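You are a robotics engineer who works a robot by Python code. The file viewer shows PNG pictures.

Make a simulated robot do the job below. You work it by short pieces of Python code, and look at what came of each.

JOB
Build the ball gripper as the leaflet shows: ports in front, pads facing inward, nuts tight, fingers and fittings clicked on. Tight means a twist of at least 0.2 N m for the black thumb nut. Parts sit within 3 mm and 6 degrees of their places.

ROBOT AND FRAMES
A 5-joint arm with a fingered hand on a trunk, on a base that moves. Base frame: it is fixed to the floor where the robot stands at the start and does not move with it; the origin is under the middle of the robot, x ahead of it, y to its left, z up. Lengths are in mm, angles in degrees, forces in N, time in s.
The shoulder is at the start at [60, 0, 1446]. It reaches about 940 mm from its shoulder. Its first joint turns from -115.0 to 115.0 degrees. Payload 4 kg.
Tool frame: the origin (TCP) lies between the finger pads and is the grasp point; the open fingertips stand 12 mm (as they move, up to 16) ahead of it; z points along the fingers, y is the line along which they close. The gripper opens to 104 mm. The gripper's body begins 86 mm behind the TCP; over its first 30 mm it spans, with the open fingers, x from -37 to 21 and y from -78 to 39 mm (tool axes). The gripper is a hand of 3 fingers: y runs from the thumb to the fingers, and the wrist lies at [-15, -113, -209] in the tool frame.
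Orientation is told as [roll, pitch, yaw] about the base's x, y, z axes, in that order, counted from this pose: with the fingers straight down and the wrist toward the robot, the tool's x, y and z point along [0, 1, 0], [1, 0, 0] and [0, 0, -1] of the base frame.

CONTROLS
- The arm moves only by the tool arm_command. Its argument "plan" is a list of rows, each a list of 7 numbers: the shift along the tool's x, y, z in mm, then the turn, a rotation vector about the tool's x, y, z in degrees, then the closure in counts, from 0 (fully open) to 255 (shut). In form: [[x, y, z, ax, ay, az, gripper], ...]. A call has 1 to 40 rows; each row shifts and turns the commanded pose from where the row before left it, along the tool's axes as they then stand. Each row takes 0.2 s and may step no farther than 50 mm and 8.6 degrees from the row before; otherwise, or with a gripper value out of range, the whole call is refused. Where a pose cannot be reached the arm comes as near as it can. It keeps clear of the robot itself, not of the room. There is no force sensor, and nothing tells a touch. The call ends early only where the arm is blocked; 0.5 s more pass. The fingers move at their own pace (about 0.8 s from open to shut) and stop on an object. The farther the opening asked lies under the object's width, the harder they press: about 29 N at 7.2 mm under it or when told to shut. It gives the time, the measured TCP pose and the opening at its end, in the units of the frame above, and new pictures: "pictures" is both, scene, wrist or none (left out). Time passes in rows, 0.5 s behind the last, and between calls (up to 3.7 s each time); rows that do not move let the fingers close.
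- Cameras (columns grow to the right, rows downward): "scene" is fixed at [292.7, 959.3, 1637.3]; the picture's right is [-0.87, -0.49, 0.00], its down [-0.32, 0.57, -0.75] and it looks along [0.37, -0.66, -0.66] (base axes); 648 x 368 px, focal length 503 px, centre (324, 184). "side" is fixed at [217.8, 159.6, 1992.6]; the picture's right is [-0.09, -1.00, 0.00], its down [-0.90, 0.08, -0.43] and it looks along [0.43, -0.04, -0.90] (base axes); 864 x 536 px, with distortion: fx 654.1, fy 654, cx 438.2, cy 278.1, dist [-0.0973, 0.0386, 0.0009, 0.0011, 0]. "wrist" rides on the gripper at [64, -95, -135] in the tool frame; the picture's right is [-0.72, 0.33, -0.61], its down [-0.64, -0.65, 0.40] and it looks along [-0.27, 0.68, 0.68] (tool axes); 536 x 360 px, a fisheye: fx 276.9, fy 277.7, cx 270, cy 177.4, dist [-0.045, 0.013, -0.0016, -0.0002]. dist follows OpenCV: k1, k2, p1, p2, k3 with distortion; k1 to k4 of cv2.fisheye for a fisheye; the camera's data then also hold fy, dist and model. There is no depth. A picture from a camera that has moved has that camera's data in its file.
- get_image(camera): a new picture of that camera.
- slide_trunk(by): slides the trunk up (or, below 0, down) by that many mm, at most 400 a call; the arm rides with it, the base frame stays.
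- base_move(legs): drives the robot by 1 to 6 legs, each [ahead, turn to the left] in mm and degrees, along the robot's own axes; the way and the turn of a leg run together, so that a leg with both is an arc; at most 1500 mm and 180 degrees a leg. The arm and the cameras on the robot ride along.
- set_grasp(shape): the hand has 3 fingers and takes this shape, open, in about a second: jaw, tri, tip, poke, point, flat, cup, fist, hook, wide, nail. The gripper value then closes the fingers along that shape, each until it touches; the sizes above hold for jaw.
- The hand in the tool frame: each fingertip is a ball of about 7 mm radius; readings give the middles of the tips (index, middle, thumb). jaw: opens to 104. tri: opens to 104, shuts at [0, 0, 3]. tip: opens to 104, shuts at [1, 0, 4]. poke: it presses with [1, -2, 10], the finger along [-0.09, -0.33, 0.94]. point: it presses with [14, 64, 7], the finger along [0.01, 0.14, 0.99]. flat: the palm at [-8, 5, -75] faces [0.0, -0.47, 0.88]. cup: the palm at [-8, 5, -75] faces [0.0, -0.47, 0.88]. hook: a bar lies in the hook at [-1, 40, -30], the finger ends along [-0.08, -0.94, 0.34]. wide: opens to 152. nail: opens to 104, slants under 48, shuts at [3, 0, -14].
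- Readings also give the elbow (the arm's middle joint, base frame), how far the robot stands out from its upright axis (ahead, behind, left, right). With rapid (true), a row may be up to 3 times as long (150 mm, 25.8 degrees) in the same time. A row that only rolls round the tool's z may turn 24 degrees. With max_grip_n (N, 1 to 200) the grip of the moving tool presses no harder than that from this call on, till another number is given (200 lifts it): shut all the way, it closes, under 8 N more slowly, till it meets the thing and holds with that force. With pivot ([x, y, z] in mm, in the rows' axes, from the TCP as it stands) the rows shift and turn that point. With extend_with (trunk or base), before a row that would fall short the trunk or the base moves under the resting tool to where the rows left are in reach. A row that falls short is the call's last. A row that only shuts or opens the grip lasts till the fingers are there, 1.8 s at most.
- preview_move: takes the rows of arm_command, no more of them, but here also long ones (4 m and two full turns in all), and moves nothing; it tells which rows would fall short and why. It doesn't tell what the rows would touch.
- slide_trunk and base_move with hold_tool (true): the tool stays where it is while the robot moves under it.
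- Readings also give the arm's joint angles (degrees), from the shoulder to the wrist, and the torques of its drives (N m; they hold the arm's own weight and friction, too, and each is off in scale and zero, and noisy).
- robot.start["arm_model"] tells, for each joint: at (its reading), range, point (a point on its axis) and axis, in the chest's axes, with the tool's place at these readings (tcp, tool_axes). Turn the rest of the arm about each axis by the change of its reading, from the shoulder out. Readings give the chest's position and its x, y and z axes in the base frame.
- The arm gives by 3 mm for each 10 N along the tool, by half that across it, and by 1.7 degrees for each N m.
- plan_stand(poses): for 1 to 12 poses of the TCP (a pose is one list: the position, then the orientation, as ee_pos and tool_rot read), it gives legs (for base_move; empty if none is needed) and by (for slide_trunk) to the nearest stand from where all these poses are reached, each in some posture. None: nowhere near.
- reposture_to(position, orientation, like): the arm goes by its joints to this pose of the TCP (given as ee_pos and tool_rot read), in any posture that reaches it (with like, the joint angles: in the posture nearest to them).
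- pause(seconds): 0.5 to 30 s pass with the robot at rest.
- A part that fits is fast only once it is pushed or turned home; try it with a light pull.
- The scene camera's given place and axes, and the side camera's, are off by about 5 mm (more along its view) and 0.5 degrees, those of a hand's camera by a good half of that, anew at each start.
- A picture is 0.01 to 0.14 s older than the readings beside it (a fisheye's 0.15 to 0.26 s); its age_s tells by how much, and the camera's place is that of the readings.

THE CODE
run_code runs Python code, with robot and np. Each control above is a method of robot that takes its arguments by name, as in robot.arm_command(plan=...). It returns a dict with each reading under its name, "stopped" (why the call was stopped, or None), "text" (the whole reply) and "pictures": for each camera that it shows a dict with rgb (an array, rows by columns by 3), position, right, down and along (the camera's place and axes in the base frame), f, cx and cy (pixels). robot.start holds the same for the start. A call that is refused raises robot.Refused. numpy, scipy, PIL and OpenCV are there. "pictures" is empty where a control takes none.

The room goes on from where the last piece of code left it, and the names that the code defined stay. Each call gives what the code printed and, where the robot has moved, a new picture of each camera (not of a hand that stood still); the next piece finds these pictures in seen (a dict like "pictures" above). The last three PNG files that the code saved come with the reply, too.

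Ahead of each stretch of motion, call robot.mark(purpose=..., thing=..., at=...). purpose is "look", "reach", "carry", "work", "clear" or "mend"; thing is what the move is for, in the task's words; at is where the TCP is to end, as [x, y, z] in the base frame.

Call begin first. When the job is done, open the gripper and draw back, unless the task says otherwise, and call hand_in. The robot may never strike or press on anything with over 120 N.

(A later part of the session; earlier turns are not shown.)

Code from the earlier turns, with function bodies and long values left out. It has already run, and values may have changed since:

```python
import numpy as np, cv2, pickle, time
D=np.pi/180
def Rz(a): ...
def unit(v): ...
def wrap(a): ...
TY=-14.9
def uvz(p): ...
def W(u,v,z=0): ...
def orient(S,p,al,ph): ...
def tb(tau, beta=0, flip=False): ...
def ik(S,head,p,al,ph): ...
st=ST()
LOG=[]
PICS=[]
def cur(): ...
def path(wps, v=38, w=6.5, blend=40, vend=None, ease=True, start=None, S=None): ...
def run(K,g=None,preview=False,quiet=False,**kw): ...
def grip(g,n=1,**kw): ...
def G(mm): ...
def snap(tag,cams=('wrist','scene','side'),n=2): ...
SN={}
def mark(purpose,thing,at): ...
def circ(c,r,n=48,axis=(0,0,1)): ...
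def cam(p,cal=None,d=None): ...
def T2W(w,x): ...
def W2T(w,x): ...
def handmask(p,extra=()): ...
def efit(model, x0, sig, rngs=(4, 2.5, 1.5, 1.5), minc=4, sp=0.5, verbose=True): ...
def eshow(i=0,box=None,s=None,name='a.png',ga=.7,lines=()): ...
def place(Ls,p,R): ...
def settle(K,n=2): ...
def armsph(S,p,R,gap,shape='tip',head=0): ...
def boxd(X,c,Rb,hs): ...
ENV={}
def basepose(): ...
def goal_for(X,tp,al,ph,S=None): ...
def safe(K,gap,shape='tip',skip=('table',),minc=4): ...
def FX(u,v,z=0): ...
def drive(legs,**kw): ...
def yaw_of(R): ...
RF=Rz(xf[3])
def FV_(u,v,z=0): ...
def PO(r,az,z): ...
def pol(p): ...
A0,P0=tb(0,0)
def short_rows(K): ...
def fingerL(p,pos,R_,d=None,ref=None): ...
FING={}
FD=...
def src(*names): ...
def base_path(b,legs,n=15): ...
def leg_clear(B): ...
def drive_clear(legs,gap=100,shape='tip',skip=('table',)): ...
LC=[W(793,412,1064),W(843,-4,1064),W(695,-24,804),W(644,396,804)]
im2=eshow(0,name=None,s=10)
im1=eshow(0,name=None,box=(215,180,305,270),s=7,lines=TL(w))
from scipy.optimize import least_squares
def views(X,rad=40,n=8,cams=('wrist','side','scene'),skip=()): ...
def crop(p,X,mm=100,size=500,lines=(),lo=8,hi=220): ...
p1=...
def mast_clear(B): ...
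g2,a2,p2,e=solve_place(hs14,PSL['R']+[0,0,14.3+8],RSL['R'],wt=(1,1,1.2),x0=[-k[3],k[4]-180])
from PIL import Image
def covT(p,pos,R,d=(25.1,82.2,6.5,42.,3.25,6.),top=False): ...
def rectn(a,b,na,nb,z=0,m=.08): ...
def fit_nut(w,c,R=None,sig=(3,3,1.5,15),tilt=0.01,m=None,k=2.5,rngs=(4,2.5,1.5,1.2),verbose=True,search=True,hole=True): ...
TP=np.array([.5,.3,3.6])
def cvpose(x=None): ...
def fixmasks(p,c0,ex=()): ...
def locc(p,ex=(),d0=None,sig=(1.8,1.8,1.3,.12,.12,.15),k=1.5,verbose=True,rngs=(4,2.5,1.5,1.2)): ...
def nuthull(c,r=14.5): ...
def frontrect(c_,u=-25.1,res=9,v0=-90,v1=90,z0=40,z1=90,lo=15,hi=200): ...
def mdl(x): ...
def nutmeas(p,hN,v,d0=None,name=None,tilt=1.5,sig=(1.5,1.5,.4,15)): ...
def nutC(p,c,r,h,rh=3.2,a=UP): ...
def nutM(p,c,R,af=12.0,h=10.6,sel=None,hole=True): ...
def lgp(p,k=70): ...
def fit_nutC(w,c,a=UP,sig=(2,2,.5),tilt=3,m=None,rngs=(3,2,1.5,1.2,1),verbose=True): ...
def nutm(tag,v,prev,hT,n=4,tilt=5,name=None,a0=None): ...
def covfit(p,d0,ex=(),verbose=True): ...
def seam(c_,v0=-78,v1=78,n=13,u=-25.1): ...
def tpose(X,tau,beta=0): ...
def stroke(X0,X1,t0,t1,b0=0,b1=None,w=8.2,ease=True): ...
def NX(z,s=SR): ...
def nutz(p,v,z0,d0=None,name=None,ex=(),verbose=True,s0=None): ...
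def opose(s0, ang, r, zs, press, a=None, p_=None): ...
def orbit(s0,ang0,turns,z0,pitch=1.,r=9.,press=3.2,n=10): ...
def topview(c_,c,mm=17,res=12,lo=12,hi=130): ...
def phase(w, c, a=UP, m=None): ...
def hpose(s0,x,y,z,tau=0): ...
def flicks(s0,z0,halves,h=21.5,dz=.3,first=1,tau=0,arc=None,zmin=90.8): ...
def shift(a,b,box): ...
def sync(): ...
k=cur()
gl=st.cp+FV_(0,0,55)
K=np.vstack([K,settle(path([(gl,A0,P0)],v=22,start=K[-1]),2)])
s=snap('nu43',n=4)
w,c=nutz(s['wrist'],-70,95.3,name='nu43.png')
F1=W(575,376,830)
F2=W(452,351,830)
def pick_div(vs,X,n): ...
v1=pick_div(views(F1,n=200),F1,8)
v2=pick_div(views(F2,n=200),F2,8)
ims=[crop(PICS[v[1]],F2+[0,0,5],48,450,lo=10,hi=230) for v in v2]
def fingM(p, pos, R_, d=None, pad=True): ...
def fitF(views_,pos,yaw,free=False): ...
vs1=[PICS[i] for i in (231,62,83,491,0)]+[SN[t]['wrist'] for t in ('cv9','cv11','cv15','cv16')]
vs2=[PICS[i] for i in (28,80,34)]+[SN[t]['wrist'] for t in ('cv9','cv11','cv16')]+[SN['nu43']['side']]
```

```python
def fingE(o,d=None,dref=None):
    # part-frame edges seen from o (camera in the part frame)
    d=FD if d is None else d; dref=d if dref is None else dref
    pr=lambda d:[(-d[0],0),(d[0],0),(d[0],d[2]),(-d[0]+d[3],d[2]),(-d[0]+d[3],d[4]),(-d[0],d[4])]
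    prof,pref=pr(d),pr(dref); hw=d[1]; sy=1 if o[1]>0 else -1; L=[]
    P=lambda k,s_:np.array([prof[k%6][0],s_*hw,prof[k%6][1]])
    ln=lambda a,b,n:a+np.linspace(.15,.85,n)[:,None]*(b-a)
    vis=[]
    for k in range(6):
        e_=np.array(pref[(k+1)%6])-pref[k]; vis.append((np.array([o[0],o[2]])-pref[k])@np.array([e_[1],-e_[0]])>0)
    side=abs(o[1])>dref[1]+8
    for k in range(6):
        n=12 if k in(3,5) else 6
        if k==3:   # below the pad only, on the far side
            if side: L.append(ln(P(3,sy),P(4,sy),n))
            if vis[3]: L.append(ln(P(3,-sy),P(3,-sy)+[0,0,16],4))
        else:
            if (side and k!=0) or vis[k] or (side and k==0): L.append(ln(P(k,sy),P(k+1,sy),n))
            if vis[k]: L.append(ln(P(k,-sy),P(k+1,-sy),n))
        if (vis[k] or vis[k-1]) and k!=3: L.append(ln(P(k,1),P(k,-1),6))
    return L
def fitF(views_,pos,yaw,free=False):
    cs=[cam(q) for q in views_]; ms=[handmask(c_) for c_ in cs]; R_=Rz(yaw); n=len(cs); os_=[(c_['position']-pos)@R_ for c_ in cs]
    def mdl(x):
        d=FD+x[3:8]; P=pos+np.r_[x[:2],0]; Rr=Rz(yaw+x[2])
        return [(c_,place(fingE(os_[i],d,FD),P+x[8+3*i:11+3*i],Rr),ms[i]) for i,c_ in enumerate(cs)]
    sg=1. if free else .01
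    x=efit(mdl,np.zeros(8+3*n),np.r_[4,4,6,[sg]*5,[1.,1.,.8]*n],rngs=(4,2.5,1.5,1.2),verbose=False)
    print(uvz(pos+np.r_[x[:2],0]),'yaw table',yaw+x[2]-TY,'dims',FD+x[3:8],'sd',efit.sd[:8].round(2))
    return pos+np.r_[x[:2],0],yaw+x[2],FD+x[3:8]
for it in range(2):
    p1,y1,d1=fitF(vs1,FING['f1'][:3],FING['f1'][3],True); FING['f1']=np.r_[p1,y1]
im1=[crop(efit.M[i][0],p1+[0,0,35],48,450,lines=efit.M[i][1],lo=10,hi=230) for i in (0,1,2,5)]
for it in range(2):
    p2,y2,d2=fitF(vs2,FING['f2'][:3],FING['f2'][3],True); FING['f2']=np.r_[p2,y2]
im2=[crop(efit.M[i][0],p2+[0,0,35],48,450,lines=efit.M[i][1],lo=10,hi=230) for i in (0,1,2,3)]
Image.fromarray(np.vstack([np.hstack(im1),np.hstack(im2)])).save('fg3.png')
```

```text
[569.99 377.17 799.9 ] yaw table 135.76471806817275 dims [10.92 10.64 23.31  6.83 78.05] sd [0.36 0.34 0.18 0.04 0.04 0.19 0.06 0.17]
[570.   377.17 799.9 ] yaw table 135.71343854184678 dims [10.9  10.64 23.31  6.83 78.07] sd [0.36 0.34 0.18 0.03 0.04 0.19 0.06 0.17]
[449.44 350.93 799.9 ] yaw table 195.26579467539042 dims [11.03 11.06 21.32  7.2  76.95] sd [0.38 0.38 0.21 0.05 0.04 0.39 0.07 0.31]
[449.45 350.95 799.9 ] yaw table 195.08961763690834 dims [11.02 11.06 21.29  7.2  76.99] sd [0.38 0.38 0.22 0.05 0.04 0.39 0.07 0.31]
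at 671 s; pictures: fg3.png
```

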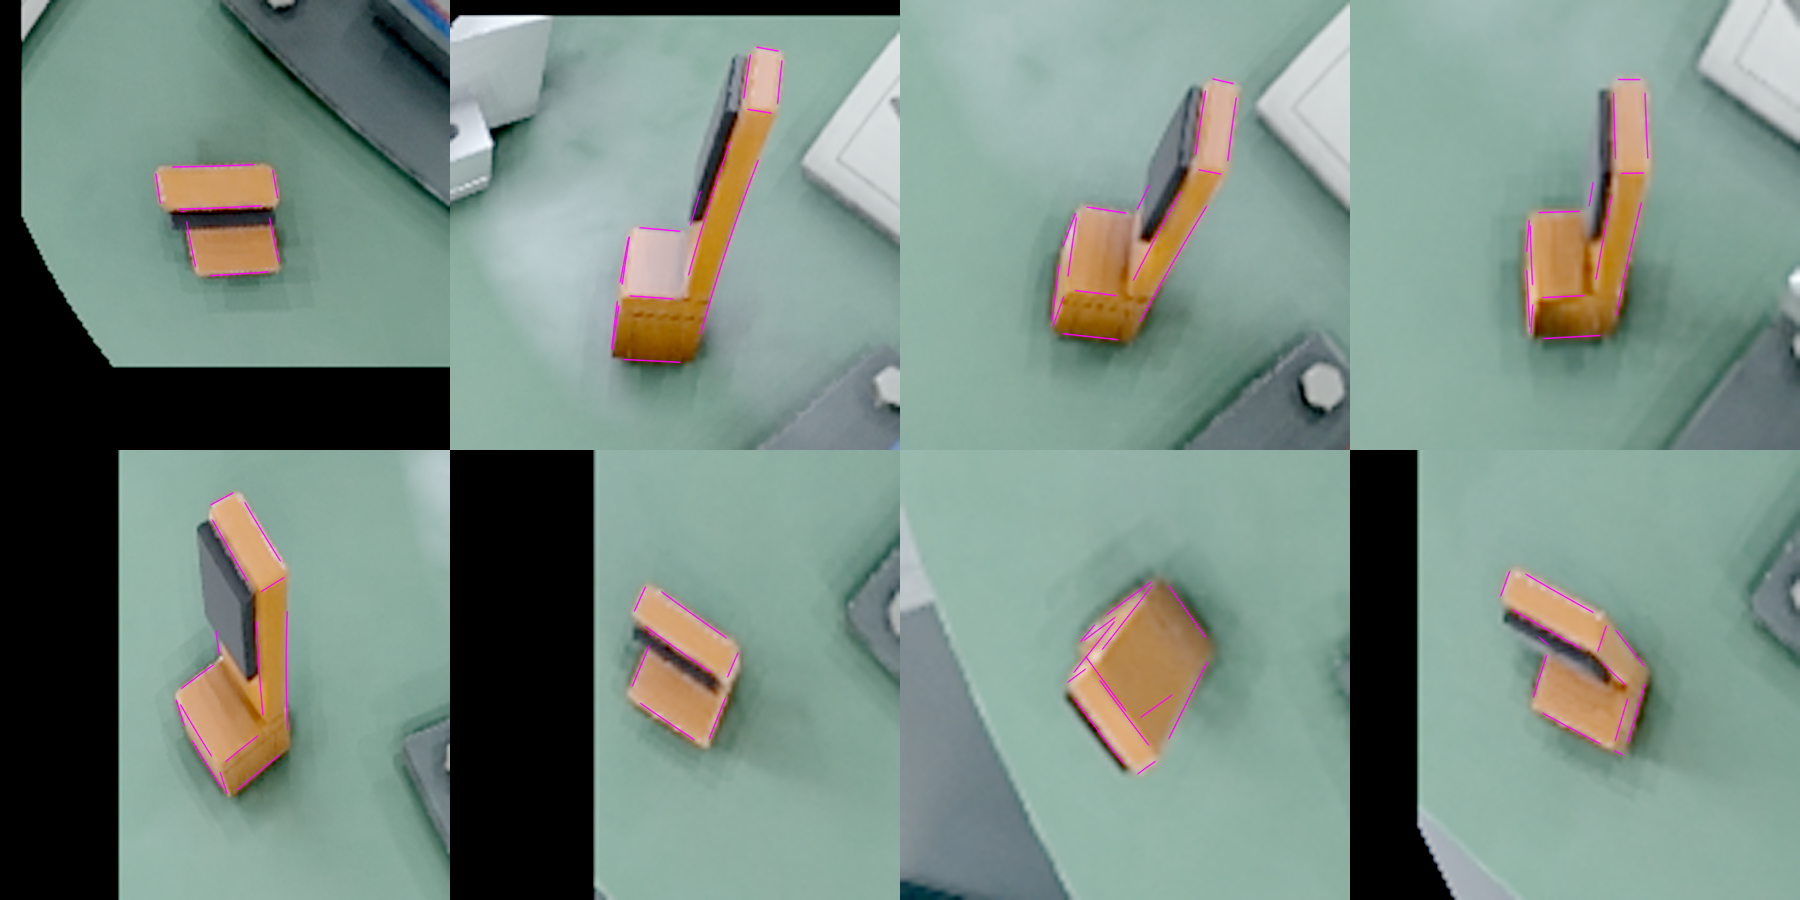

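```python
FD=np.array([11.,10.9,23.6,7.,78.])
ENV['f1']=(FING['f1'][:3]+[0,0,39],Rz(FING['f1'][3]),np.array([11.5,11.5,39.5])); ENV['f2']=(FING['f2'][:3]+[0,0,39],Rz(FING['f2'][3]),np.array([11.5,11.5,39.5]))
b=basepose(); print(b)
goal=np.array([420,505,1.])
def straight_arc(b,goal):
    t=wrap(goal[2]-b[2]); x=least_squares(lambda x:(base_path(b,[(x[0],0),(x[1],t)],1)[-1]-goal)[:2],[50,450]).x; return [(x[0],0),(x[1],t)]
legs=straight_arc(b,goal); B=base_path(b,legs); print(legs,'leg',leg_clear(B),'mast',mast_clear(B))
print(drive_clear(legs,40,'tip'))
for k_,v in ENV.items():
    if 'leaf' in k_ or 'foot' in k_ or 'strut' in k_: print(k_,uvz(v[0]),v[2])
# what the arm could do from the port stand
import copy
def with_stand(bp,Sz,fn):
    sv=(st.S.copy(),st.head,st.chest.copy(),st.cp.copy(),st.cR.copy()); b=basepose()
    Rr=Rz(bp[2]-b[2]); c0=np.r_[st.chest[:2],0]; c1=W(bp[0],bp[1],0); f_=lambda P:c1+Rr@(P-c0)+[0,0,Sz-sv[0][2]]
    st.S,st.chest,st.cp,st.cR,st.head=f_(st.S),f_(st.chest),f_(st.cp),Rr@st.cR,bp[2]+TY
    try: return fn()
    finally: st.S,st.head,st.chest,st.cp,st.cR=sv
N2T=W(977.9,303.9,814.3)
def t1():
    gl=goal_for(N2T-[0,0,5],TP,A0,P0); pre=gl+[0,0,26]; print('start',uvz(st.cp),pol(st.cp),pol(pre))
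    K=path([(PO(400,-72,1030),A0,P0),(PO(425,-50,1115),A0,P0),(PO(510,-30,1115),A0,P0),(pre+[0,0,60],A0,P0),(pre,A0,P0)],v=45,blend=70); safe(K,40,'tip')
    K=path([(pre+[0,0,50],A0,P0),(PO(520,-8,950),A0,P0),(PO(440,2,985),A0,P0)],v=45,blend=60,start=np.r_[gl,A0,P0]); safe(K[2:],24,'tip')
for Sz in (1365,1442): print(Sz); with_stand(goal,Sz,t1)
```

```text
[129.   165.43  88.99]
[(np.float64(49.521407537368994), 0), (np.float64(453.51447594973115), np.float64(-87.98608399619553))] leg 12.379523523596255 mast 38.0
([(39.1, 'postR', 'thumb'), (39.1, 'postR', 'thumb')], 13.5, array([420., 505.,   1.]))
leaflet [745.19 195.3  932.71] [211.   152.04   3.5 ]
1365
start [418.56  81.25 982.38] [428.92 -98.24 982.38] [536.95 -22.12 838.9 ]
clear [(9.2, 'leaflet', 'wrist', 19), (13.8, 'nut2', 'index', 20), (20.8, 'wall', 'index', 19), (69.7, 'nutR', 'thumb', 2)] reach 529 n 21 OK (array([ 25.,  27.,  94., -40.,  -0.]), array([ 99.,  79., 141., -15.,   0.]))
clear [(13.2, 'wall', 'index', 1), (33.8, 'leaflet', 'wrist', 0), (80.7, 'nut2', 'index', 0), (158.5, 'holder', 'thumb', 5)] reach 485 n 7 OK (array([  1.,  51., 104., -37.,  -0.]), array([ 21.,  67., 129., -29.,  -0.]))
1442
start [ 418.56   81.25 1059.38] [ 428.92  -98.24 1059.38] [536.95 -22.12 838.9 ]
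clear [(9.2, 'leaflet', 'wrist', 18), (13.8, 'nut2', 'index', 19), (20.8, 'wall', 'index', 19), (95.7, 'nutR', 'thumb', 3)] reach 578 n 20 OK (array([ 25.,  41.,  81., -46.,  -0.]), array([ 99.,  92., 136., -25.,   0.]))
clear [(13.2, 'wall', 'index', 1), (33.8, 'leaflet', 'wrist', 0), (80.7, 'nut2', 'index', 0), (158.5, 'holder', 'thumb', 5)] reach 529 n 7 OK (array([  1.,  65.,  94., -43.,  -0.]), array([ 21.,  80., 120., -31.,  -0.]))
at 671 s; pictures: none, as the robot has not moved
```

```python
goal=np.array([415,492,1.]); legs=straight_arc(b,goal); B=base_path(b,legs,30); print(legs,'leg',leg_clear(B),'mast',mast_clear(B))
K=path([(PO(435,15,985),A0,P0),(PO(445,40,980),A0,P0),(PO(455,65,970),A0,P0),(PO(465,89,955),A0,P0)],v=46,w=7.5,blend=90)
ok=safe(K,40,'tip'); sr=short_rows(K); print(sr)
if ok and not sr[0]:
    mark('reach','black thumb nut',N2T)
    run(K,g=G(38)); sync()
    print(drive_clear(legs,40,'tip'))
```

```text
[(np.float64(41.37479644008417), 0), (np.float64(445.923953473933), np.float64(-87.98608399619553))] leg 25.605990505885863 mast 43.0
clear [(40.7, 'postR', 'thumb', 0), (40.8, 'postL', 'index', 2), (42.6, 'nutR', 'index', 0), (46.6, 'studL', 'index', 3)] reach 405 n 19 OK (array([  2.,  51., 121., -40.,  -0.]), array([ 99.,  57., 132., -36.,   0.]))
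([], 'every row is in reach')
t 675.4 stop=None p [310.8 631.5 953.6] uvz [137.97 690.18 953.6 ] err(uvz) [-0.51 -0.17 -1.4 ] erot [-0.19  0.11 -0.13] gap 37.2
   al,ph,psi,off [36.8   0.17 72.23 -0.  ] S [ 129.99  225.63 1365.19] head 74.1 q [  1.9  57.4 121.2 -35.3   0.1] tq [ -0.66 -15.4   -1.93  -0.67   0.05] tips [[-0.1, 24.9, 3.5], [-8.3, -3.1, -47.2], [0.7, -27.2, 3.3]]
re-anchored [ 0.32  0.51 -0.47]
([(56.6, 'wall', 'index'), (109.3, 'wall', 'index')], 26.9, array([414.63, 492.21,   1.  ]))
at 675 s; pictures: scene, wrist, side
```

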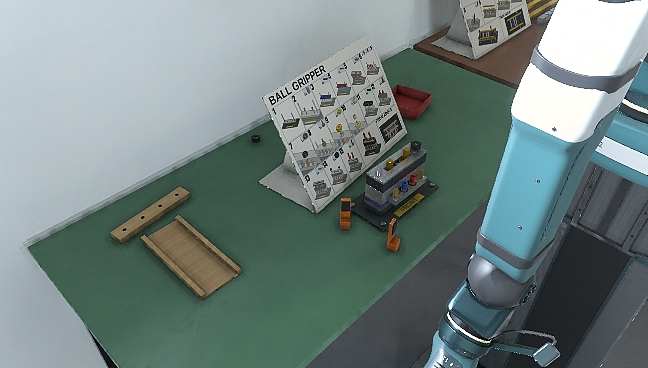

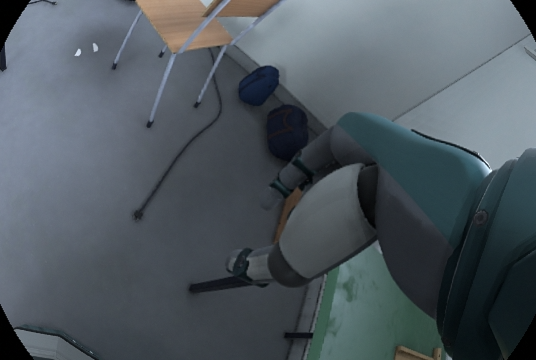

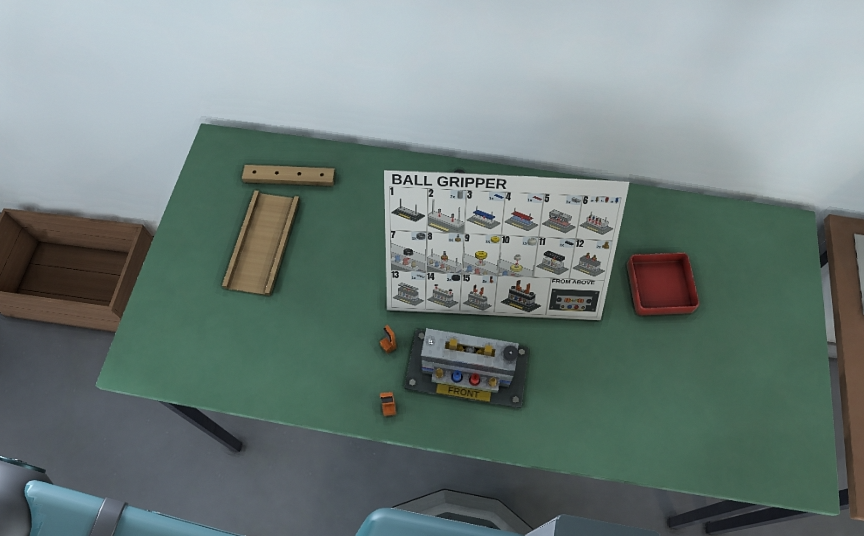

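```python
drive(legs)
s=snap('nv1',n=2); print(leg_clear([basepose()]),mast_clear([basepose()]))
```

```text
clock: 680.4
ee_pos: [1031.9, 217.9, 955.2]
tool_rot: [0.2, 0.1, -17.8]
finger_gap: 37.2
shape: tip
fingertips: [[-0.1, 24.9, 3.5], [-8.3, -3.1, -47.2], [0.7, -27.2, 3.3]]
joint angles: [1.7, 57.4, 0.0, 121.3, 0.0, -35.6, 0.3]
joint torques: [-0.85, -15.08, 0.35, -2.11, 0.15, -0.59, 0.04]
elbow: [876.1, 249.7, 1517.8]
trunk travel left (down, up): [-879.0, 111.0]
robot x, y, heading: [523.8, 356.4, -15.8]
stands out: [576.0, 286.0, 326.0, 326.0]
chest position: [526.7, 361.6, 1366.8]
chest axes: [[0.9621, -0.2727, -0.0001], [0.2727, 0.9621, 0.0001], [0.0001, -0.0001, 1.0]]
cut short: leg 2
t 680.4 stop=None p [1031.9  217.9  955.2] uvz [941.17 475.91 955.2 ] err(uvz) [ 0.08 -0.02  0.88] erot [0.02 0.04 0.  ] gap 37.2
   al,ph,psi,off [ 36.9    0.11 -17.81   0.16] S [ 476.    483.6  1366.89] head -15.8 q [  1.7  57.4 121.3 -35.6   0.3] tq [ -0.85 -15.08  -2.11  -0.59   0.04] tips [[-0.1, 24.9, 3.5], [-8.3, -3.1, -47.2], [0.7, -27.2, 3.3]]
base [416.01 484.87  -0.92] cmd off [ 36.94   0.12 -17.79   0.14]
48.222943929593896 42.1
at 680 s; pictures: scene, wrist, side
```

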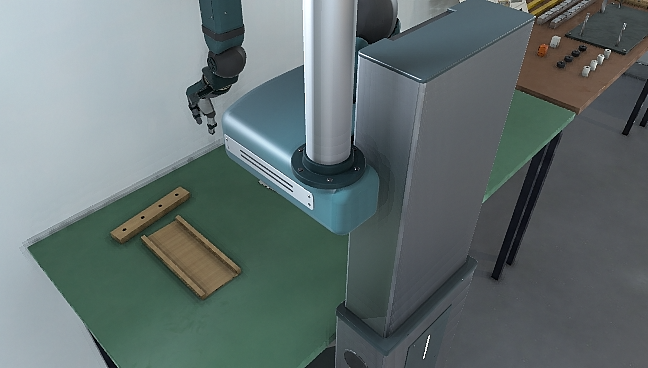

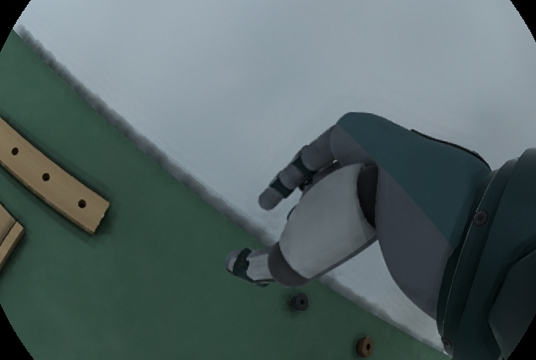

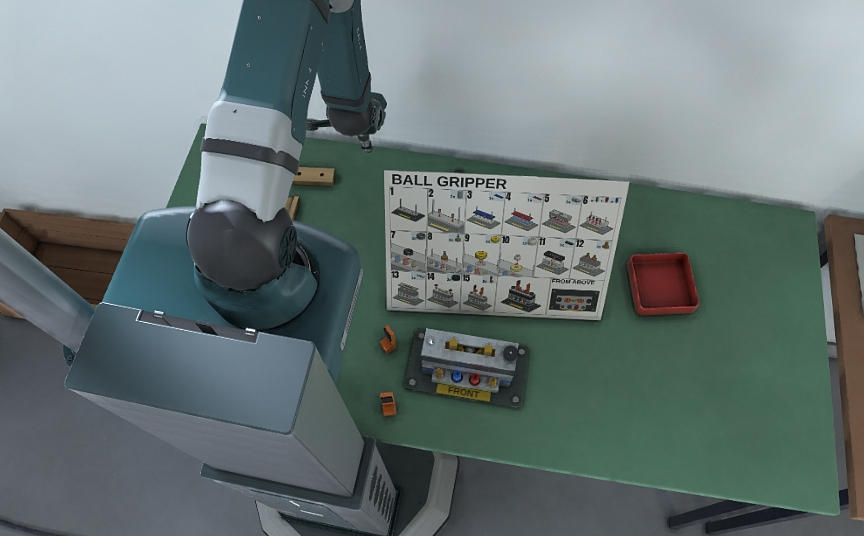

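```python
gl=goal_for(N2T-[0,0,5],TP,A0,P0); pre=gl+[0,0,24]
K=settle(path([(W(978,390,862),A0,P0),(pre+W(0,12,4),A0,P0),(pre,A0,P0)],v=36,blend=[45,10]),3)
ok=safe(K,38,'tip'); sr=short_rows(K); print(sr)
if ok and not sr[0]:
    run(K,g=G(38)); sync()
    s=snap('nv2',n=3); w=cam(s['wrist'])
    c,a=fit_nutC(w,N2T,sig=(3,3,.4),tilt=.1,rngs=(4,3,2,1.5,1.2,1)); print(uvz(c),phase(w,c),yaw_of(st.R))
    Image.fromarray(crop(w,c-[0,0,5],30,700,lines=fit_nutC.L,lo=10,hi=180)).save('nv2.png')
```

```text
clear [(8.2, 'leaflet', 'fore', 7), (11.7, 'nut2', 'index', 7), (20.0, 'wall', 'index', 4), (147.8, 'brown', 'index', 7)] reach 528 n 11 OK (array([  3.,  60.,  94., -36.,  -0.]), array([ 20.,  79., 119., -30.,   0.]))
([], 'every row is in reach')
t 682.7 stop=None p [1023.9   42.7  836.9] uvz [978.49 304.54 836.9 ] err(uvz) [1.05 1.   0.  ] erot [0.13 0.06 0.08] gap 37.2
   al,ph,psi,off [ 36.9    0.09 -36.16   0.06] S [ 475.9   483.55 1366.9 ] head -15.9 q [ 20.2  79.1  94.1 -30.1   0.2] tq [ -0.14 -18.22  -2.51  -0.67   0.03] tips [[-0.1, 24.9, 3.5], [-8.3, -3.1, -47.2], [0.7, -27.2, 3.3]]
nutC top F [426.46  82.09 -19.56] tilt [ 0.01 -0.01  0.  ] tool [-1.    0.55 22.57] sd [0.15 0.25 0.37 0.1  0.1 ] n 55
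[978.62 303.46 814.33] (np.float64(21.5), np.float64(0.135), 106, 0.153) -36.20000000000001
at 683 s; pictures: scene, wrist, side, nv2.png
```

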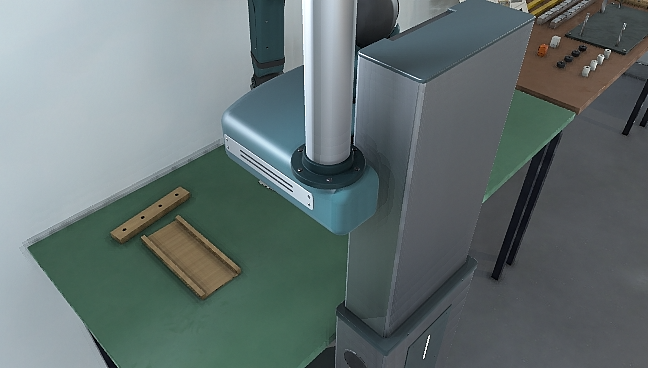

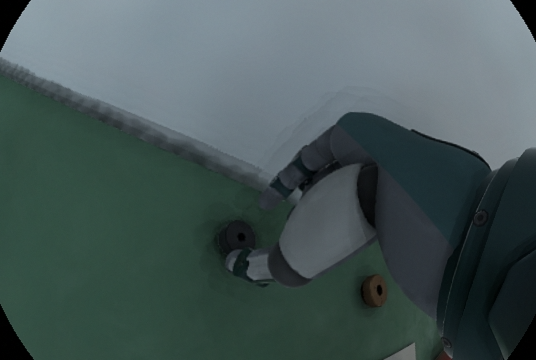

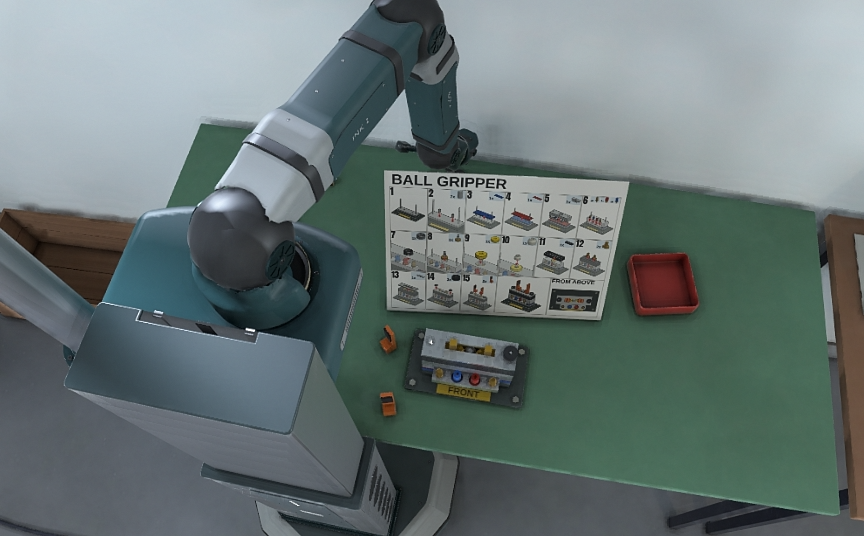

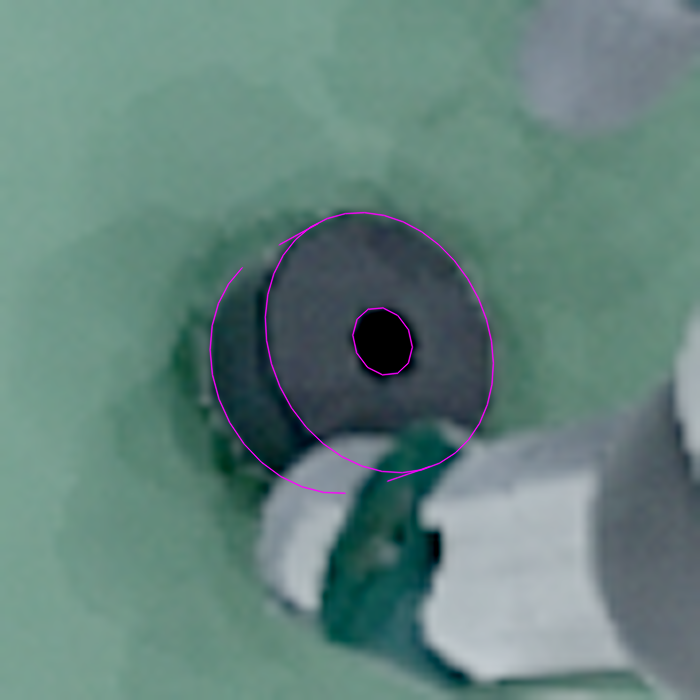

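```python
h=W2T(w,c); gl=st.cp+st.R@(h-[.3,-.5,-1.2]); print(uvz(gl))
K=settle(path([(gl+[0,0,12],A0,P0),(gl,A0,P0)],v=14,blend=6),2)
if safe(K,38,'tip',skip=('table','nut2')):
    run(K)
    s=snap('nv3',('wrist',),n=3); w=cam(s['wrist'])
    c,a=fit_nutC(w,c,sig=(3,3,.5),tilt=.1,rngs=(4,3,2,1.5,1.2,1)); h=W2T(w,c)
    if abs(h[0]-.3)<1.8 and abs(h[1])<3 and abs(h[2]+1.2)<1.6:
        grip(255,1,max_grip_n=12)
        s=snap('nv4',('wrist',),n=3); w=cam(s['wrist'])
        c,a=fit_nutC(w,c,sig=(3,3,.5),tilt=2)
    Image.fromarray(crop(w,c-[0,0,5],30,700,lines=fit_nutC.L,lo=10,hi=180)).save('nv4.png')
```

```text
[977.93 302.01 813.13]
clear [(2.9, 'leaflet', 'fore', 3), (20.3, 'wall', 'index', 2), (137.9, 'brown', 'middle', 3), (196.7, 'holder', 'cam', 3)] reach 543 n 6 NOT OK (array([ 20.,  80.,  90., -30.,  -0.]), array([ 21.,  83.,  93., -30.,   0.]))
at 683 s; pictures: none, as the robot has not moved
```

```python
I=ik(st.S,st.head,gl,A0,P0); print('wrist',uvz(I['w']),'elbow',uvz(I['el']),[uvz(x) for x in LC])
c_,Rb,hs=ENV['leaflet']; print([uvz(c_+Rb@(hs*[a_,b_,0])) for a_ in(-1,1) for b_ in(-1,1)])
P,_=armsph(st.S,gl,orient(st.S,gl,A0,P0)[0],38); 
for k_,v in P.items():
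    d_=boxd(v[:,:3],c_,Rb,hs)-v[:,3]; j=d_.argmin(); print(k_,d_[j].round(1),uvz(v[j,:3]),v[j,3])
sd_=cam(SN['nv2']['side']); I0=ik(st.S,st.head,st.p,A0,P0); P0_,_=armsph(st.S,st.p,st.R,38)
Ls=[circ(v[:3],v[3],axis=unit(v[:3]-sd_['position'])) for v in P0_['fore'][:6:2]]+[np.array([LC[0],LC[1]])]
Image.fromarray(crop(sd_,I0['w']+[0,0,60],170,900,lines=Ls,lo=15,hi=230)).save('nv5.png')
```

```text
wrist [ 866.77  329.51 1022.33] elbow [ 793.57  358.36 1370.21] [array([ 793.,  412., 1064.]), array([ 843.,   -4., 1064.]), array([695., -24., 804.]), array([644., 396., 804.])]
[array([695.11, -23.26, 800.95]), array([ 845.75,   -5.11, 1064.46]), array([644.63, 395.71, 800.95]), array([ 795.27,  413.86, 1064.46])]
index 244.4 [1008.04  296.59  888.13] 11.0
middle 226.8 [970.9  295.1  865.13] 8.0
thumb 189.9 [951.11 315.8  895.13] 15.0
palm 142.6 [928.73 299.9  938.13] 20.0
wrist 20.5 [ 866.83  329.66 1022.13] 50.0
cam 117.0 [904.34 347.13 973.13] 12.0
fore 2.9 [ 856.31  333.64 1072.02] 46.0
upper 242.0 [ 793.57  358.36 1370.21] 62.0
at 683 s; pictures: nv5.png
```

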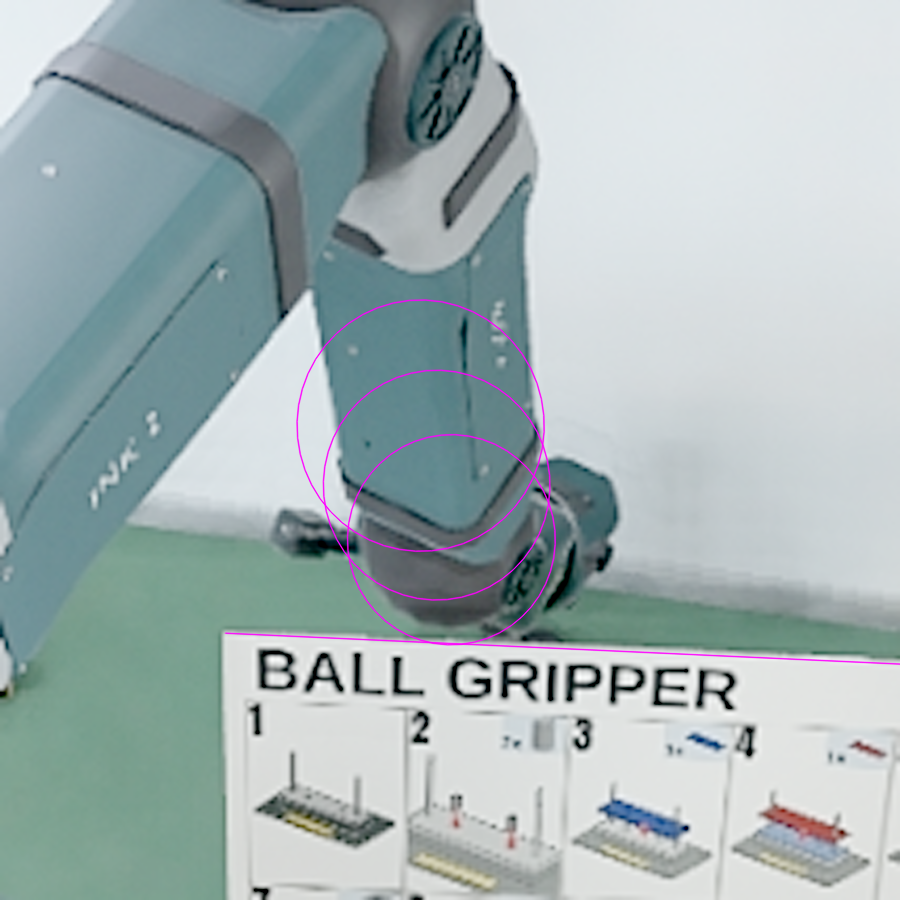

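```python
a_,p_=tb(0,2.5); Xc=st.cp+st.R@(h+[0,0,4.9])+st.R@np.array([.2,.8,0])
gl=goal_for(Xc,TP,a_,p_); print(uvz(gl),a_)
K=settle(path([(gl+[0,0,12],a_,p_),(gl,a_,p_)],v=14,blend=6),2)
if safe(K,38,'tip',skip=('table','nut2')):
    run(K)
    s=snap('nv3',('wrist',),n=3); w=cam(s['wrist'])
    c,a=fit_nutC(w,c,sig=(3,3,.5),tilt=.1,rngs=(4,3,2,1.5,1.2,1)); h=W2T(w,c)
    if abs(h[0]-.3)<1.8 and abs(h[1])<3 and abs(h[2]+1.2)<1.6:
        grip(255,1,max_grip_n=12)
        s=snap('nv4',('wrist',),n=3); w=cam(s['wrist'])
        c,a=fit_nutC(w,c,sig=(3,3,.5),tilt=2)
    Image.fromarray(crop(w,c-[0,0,5],30,700,lines=fit_nutC.L,lo=10,hi=180)).save('nv4.png')
```

```text
[978.07 301.96 813.04] 34.5
clear [(10.7, 'leaflet', 'fore', 3), (18.6, 'wall', 'index', 2), (137.2, 'brown', 'middle', 3), (201.4, 'holder', 'cam', 3)] reach 548 n 6 OK (array([ 20.,  80.,  89., -29.,  -0.]), array([ 21.,  83.,  93., -26.,   0.]))
t 684.0 stop=None p [1022.8   40.6  814.5] uvz [977.97 302.23 814.5 ] err(uvz) [-0.1   0.27  1.46] erot [-0.   -0.    0.21] gap 37.2
   al,ph,psi,off [ 34.5   -0.2  -36.45   0.14] S [ 475.97  483.67 1366.9 ] head -15.9 q [ 20.5  82.5  89.1 -26.2  -0.1] tq [ -0.35 -18.73  -2.55  -0.63   0.04] tips [[-0.1, 24.9, 3.5], [-8.3, -3.1, -47.2], [0.7, -27.2, 3.3]]
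nutC top F [425.61  82.49 -19.03] tilt [-0.01  0.    0.  ] tool [ 1.44 -0.79 -0.32] sd [0.13 0.28 0.41 0.1  0.1 ] n 67
t 685.5 stop=None p [1022.9   40.5  814.6] uvz [978.09 302.16 814.6 ] err(uvz) [0.03 0.2  1.56] erot [-0.   -0.    0.21] gap 20.5
   al,ph,psi,off [ 34.5   -0.21 -36.45   0.14] S [ 475.97  483.67 1366.89] head -15.9 q [ 20.5  82.5  89.2 -26.2  -0.1] tq [ -0.32 -18.17  -2.9   -0.56   0.08] tips [[0.0, 16.0, 4.2], [-9.1, -4.3, -53.3], [-0.1, -16.4, 3.1]]
nutC top F [427.86  81.66 -18.82] tilt [ 1.43 -0.61  0.  ] tool [ 1.52  1.46 -0.53] sd [0.19 0.34 0.45 0.78 1.28] n 48
at 686 s; pictures: scene, wrist, side, nv4.png
```

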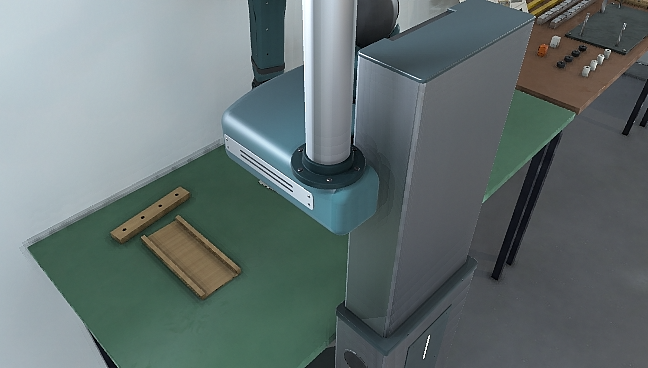

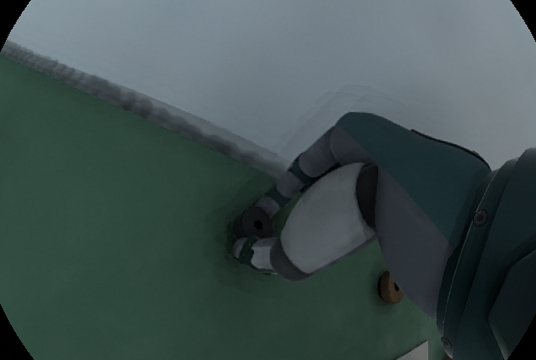

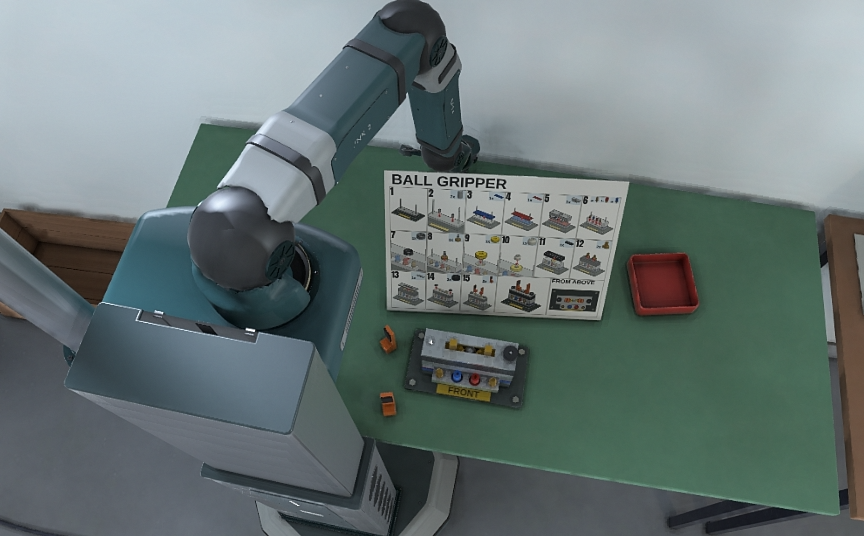

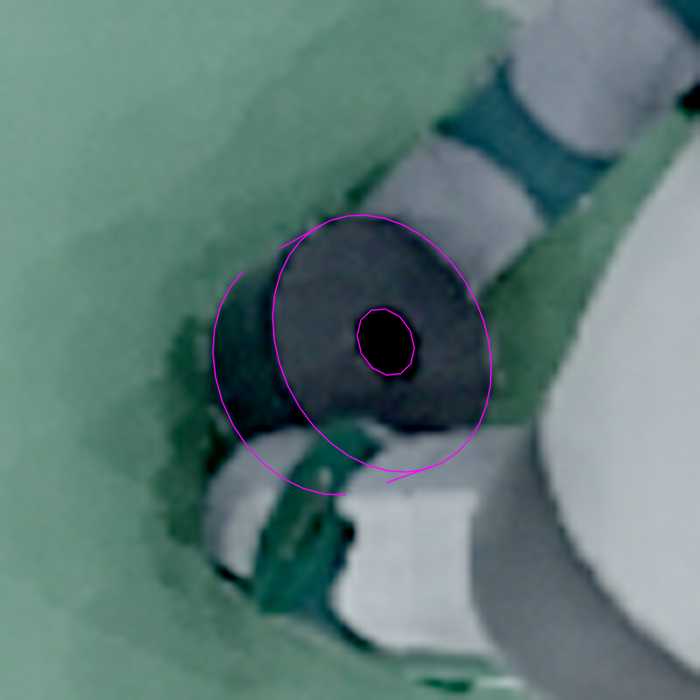

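```python
ENV.pop('nut2',None); hT=W2T(w,c); hA=w['tR'].T@a
HELD=np.array([np.r_[hT+[0,0,7],14.]])
mark('carry','black thumb nut',FX(0,70,100))
K=settle(path([(st.cp+[0,0,28],a_,p_),(W(970,385,875),a_,p_),(PO(440,-1,975),a_,p_)],v=36,blend=[16,50]),2)
ok=safe(K[1:],24,'tip'); sr=short_rows(K)
if ok and not sr[0]:
    run(K); sync()
    s=snap('nv6',('wrist',),n=3); w=cam(s['wrist']); c,a=fit_nutC(w,T2W(w,hT),a=w['tR']@hA,sig=(2,2,.5),tilt=4)
    b=basepose(); goal=np.array([132,106,90.]); t=wrap(goal[2]-b[2])
    x=least_squares(lambda x:(base_path(b,[(x[0],t),(x[1],0)],1)[-1]-goal)[:2],[-450,-100]).x; legs=[(x[0],t),(x[1],0)]
    B=base_path(b,legs,30); print(legs,leg_clear(B),mast_clear(B),drive_clear(legs,24,'tip'))
```

```text
clear [(15.4, 'leaflet', 'wrist', 0), (24.0, 'wall', 'index', 0), (157.2, 'holder', 'held', 5), (170.9, 'brown', 'held', 0)] reach 518 n 10 OK (array([  2.,  53.,  97., -34.,  -0.]), array([ 18.,  76., 126., -27.,  -0.]))
t 687.9 stop=None p [1006.7  223.8  974.5] uvz [915.3  475.13 974.5 ] err(uvz) [-0.6  -0.86 -0.5 ] erot [-0.11 -0.19  0.28] gap 20.5
   al,ph,psi,off [ 34.7   -0.44 -18.06   0.18] S [ 476.07  483.7  1366.89] head -15.9 q [  2.   52.6 126.5 -33.8  -0.2] tq [ -0.73 -14.43  -2.17  -0.54   0.06] tips [[0.0, 16.0, 4.2], [-9.2, -2.6, -59.3], [-0.1, -16.4, 3.1]]
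re-anchored [-0.39  0.65 -0.03]
nutC top F [364.42 255.56 141.28] tilt [0.77 3.34 0.  ] tool [ 1.81  1.05 -0.71] sd [0.28 0.27 0.44 0.87 1.45] n 47
[(np.float64(-443.5792893679646), np.float64(90.9541055212834)), (np.float64(-99.60545460464085), 0)] 32.95149424604065 42.0 ([(60.7, 'leaflet', 'wrist'), (95.1, 'leaflet', 'wrist')], 34.5, array([132., 106.,  90.]))
at 688 s; pictures: scene, wrist, side
```

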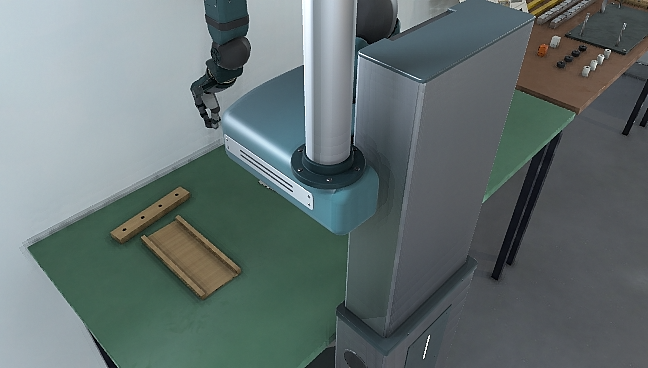

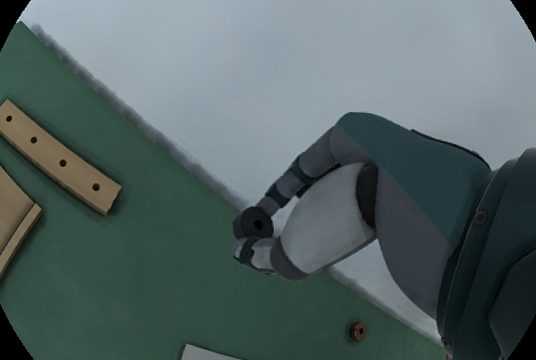

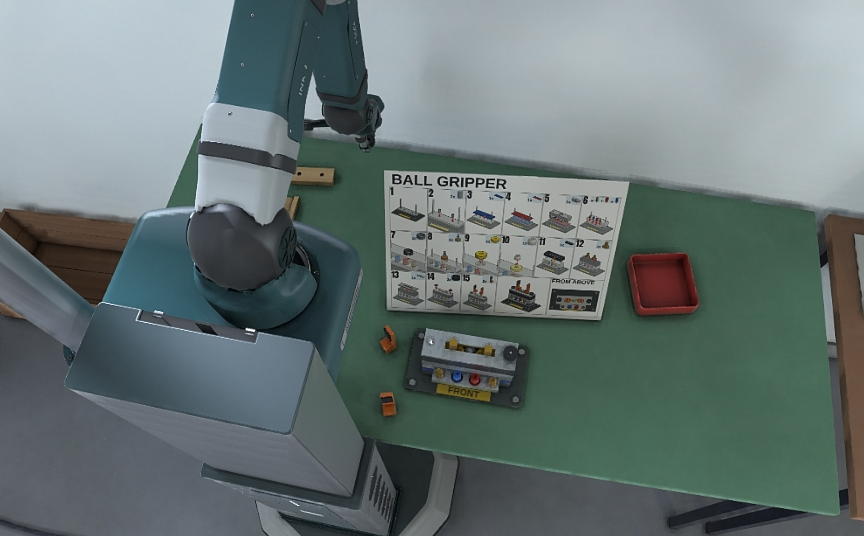

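```python
hT=W2T(w,c); hA=w['tR'].T@a
drive([(legs[0][0],legs[0][1]-1.0),legs[1]])
s=snap('nv7',('wrist',),n=3); w=cam(s['wrist']); c,a=fit_nutC(w,T2W(w,hT),a=w['tR']@hA,sig=(2,2,.5),tilt=4)
```

```text
clock: 693.4
ee_pos: [304.3, 553.4, 975.7]
tool_rot: [0.0, 2.3, 68.3]
finger_gap: 20.5
shape: tip
fingertips: [[0.0, 16.0, 4.2], [-9.2, -2.6, -59.3], [-0.1, -16.4, 3.1]]
joint angles: [1.9, 52.6, 0.0, 126.6, 0.0, -33.8, -0.1]
joint torques: [-0.53, -14.82, 0.34, -2.28, 0.17, -0.54, 0.04]
elbow: [261.6, 413.0, 1539.5]
trunk travel left (down, up): [-879.0, 111.0]
robot x, y, heading: [131.6, 84.0, 70.2]
stands out: [546.0, 286.0, 326.0, 326.0]
chest position: [133.2, 83.3, 1364.9]
chest axes: [[0.3399, 0.9404, 0.0], [-0.9404, 0.3399, -0.0002], [-0.0002, 0.0, 1.0]]
cut short: leg 1
t 693.4 stop=None p [304.3 553.4 975.7] uvz [151.77 613.04 975.7 ] err(uvz) [0.56 0.26 1.06] erot [ 0.06  0.05 -0.  ] gap 20.5
   al,ph,psi,off [34.7  -0.27 67.97  0.19] S [ 112.8   174.49 1365.  ] head 70.1 q [  1.9  52.6 126.6 -33.8  -0.1] tq [ -0.53 -14.82  -2.28  -0.54   0.04] tips [[0.0, 16.0, 4.2], [-9.2, -2.6, -59.3], [-0.1, -16.4, 3.1]]
base [107.3  114.75  85.03] cmd off [34.65 -0.2  68.1   0.06]
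nutC top F [-401.8   393.99  142.81] tilt [-3.35  3.96  0.  ] tool [ 1.82  1.54 -1.05] sd [0.3  0.27 0.44 1.45 0.89] n 48
at 693 s; pictures: scene, wrist, side
```

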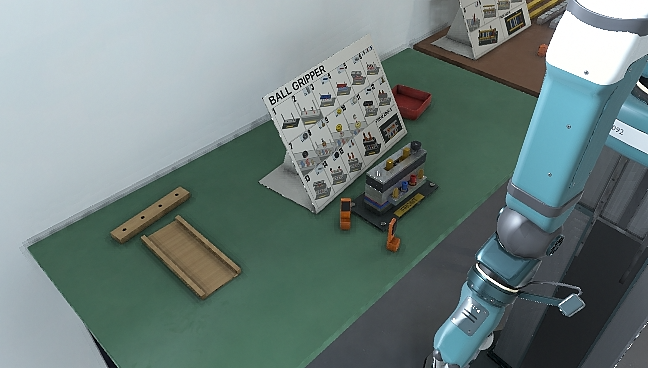

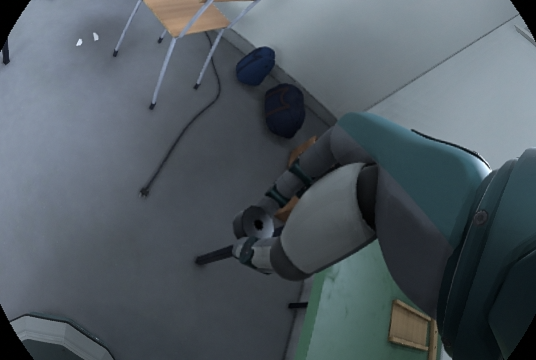

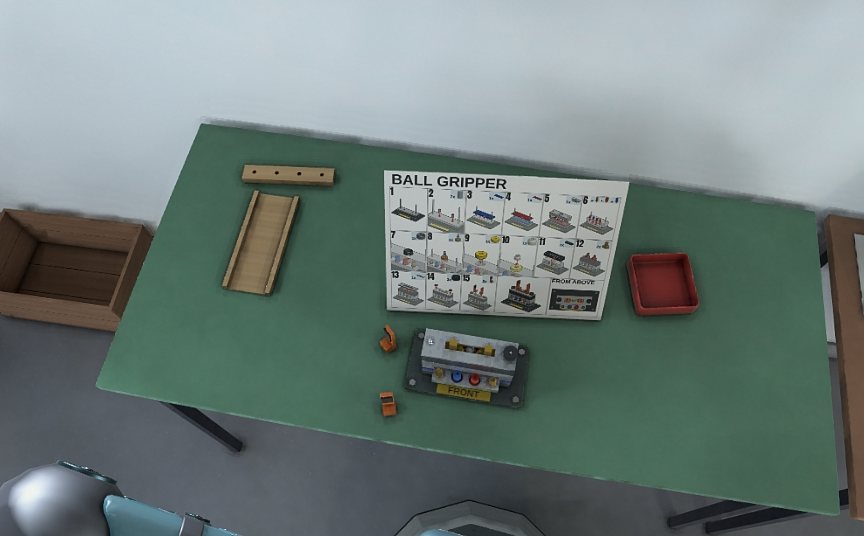

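```python
hT=np.array([1.8,1.3,-.8]); 
gl=goal_for(FX(0,70,114),hT,a_,p_)
K=settle(path([(PO(445,60,975),a_,p_),(PO(450,35,972),a_,p_),(gl+W(0,15,16),a_,p_),(gl,a_,p_)],v=40,w=6,blend=[90,70,14]),3)
ok=safe(K,24,'tip',minc=-3); sr=short_rows(K)
if ok and not sr[0]:
    run(K); sync()
    SN['tmp']={'wrist':{'d':np.r_[FV_(0,.8,.4),0,0,0]}}
    w,c,a=nutm('nv8',70,'tmp',hT,name='nv8.png')
    Image.fromarray(eshow(0,name=None)).save('nv8b.png')
```

```text
clear [(-1.9, 'studL', 'held', 15), (12.2, 'stack', 'held', 15), (20.1, 'postL', 'held', 15), (55.0, 'silLp', 'thumb', 15)] reach 404 n 19 OK (array([  4.,  52., 122., -35.,  -0.]), array([ 72.,  58., 128., -32.,  -0.]))
t 697.2 stop=None p [606.3 137.8 947.8] uvz [550.48 289.07 947.8 ] err(uvz) [-0.79  0.02  0.66] erot [-0.04  0.2  -0.12] gap 20.5
   al,ph,psi,off [34.3   0.17 -2.09 -0.12] S [ 113.21  174.51 1365.  ] head 70.1 q [ 72.2  57.7 121.6 -33.8   0.2] tq [ -0.69 -16.08  -2.06  -0.54   0.03] tips [[0.0, 16.0, 4.2], [-9.2, -2.6, -59.3], [-0.1, -16.4, 3.1]]
top [ -0.37   1.23 116.01] bottom [ -0.11   0.69 101.52] tilt [-1.03  2.15] tool [ 2.03  1.33 -1.12] true-cmd [-0.36  1.    1.69] tq6 -0.54 tq7 0.03
at 697 s; pictures: scene, wrist, side, nv8.png, nv8b.png
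```

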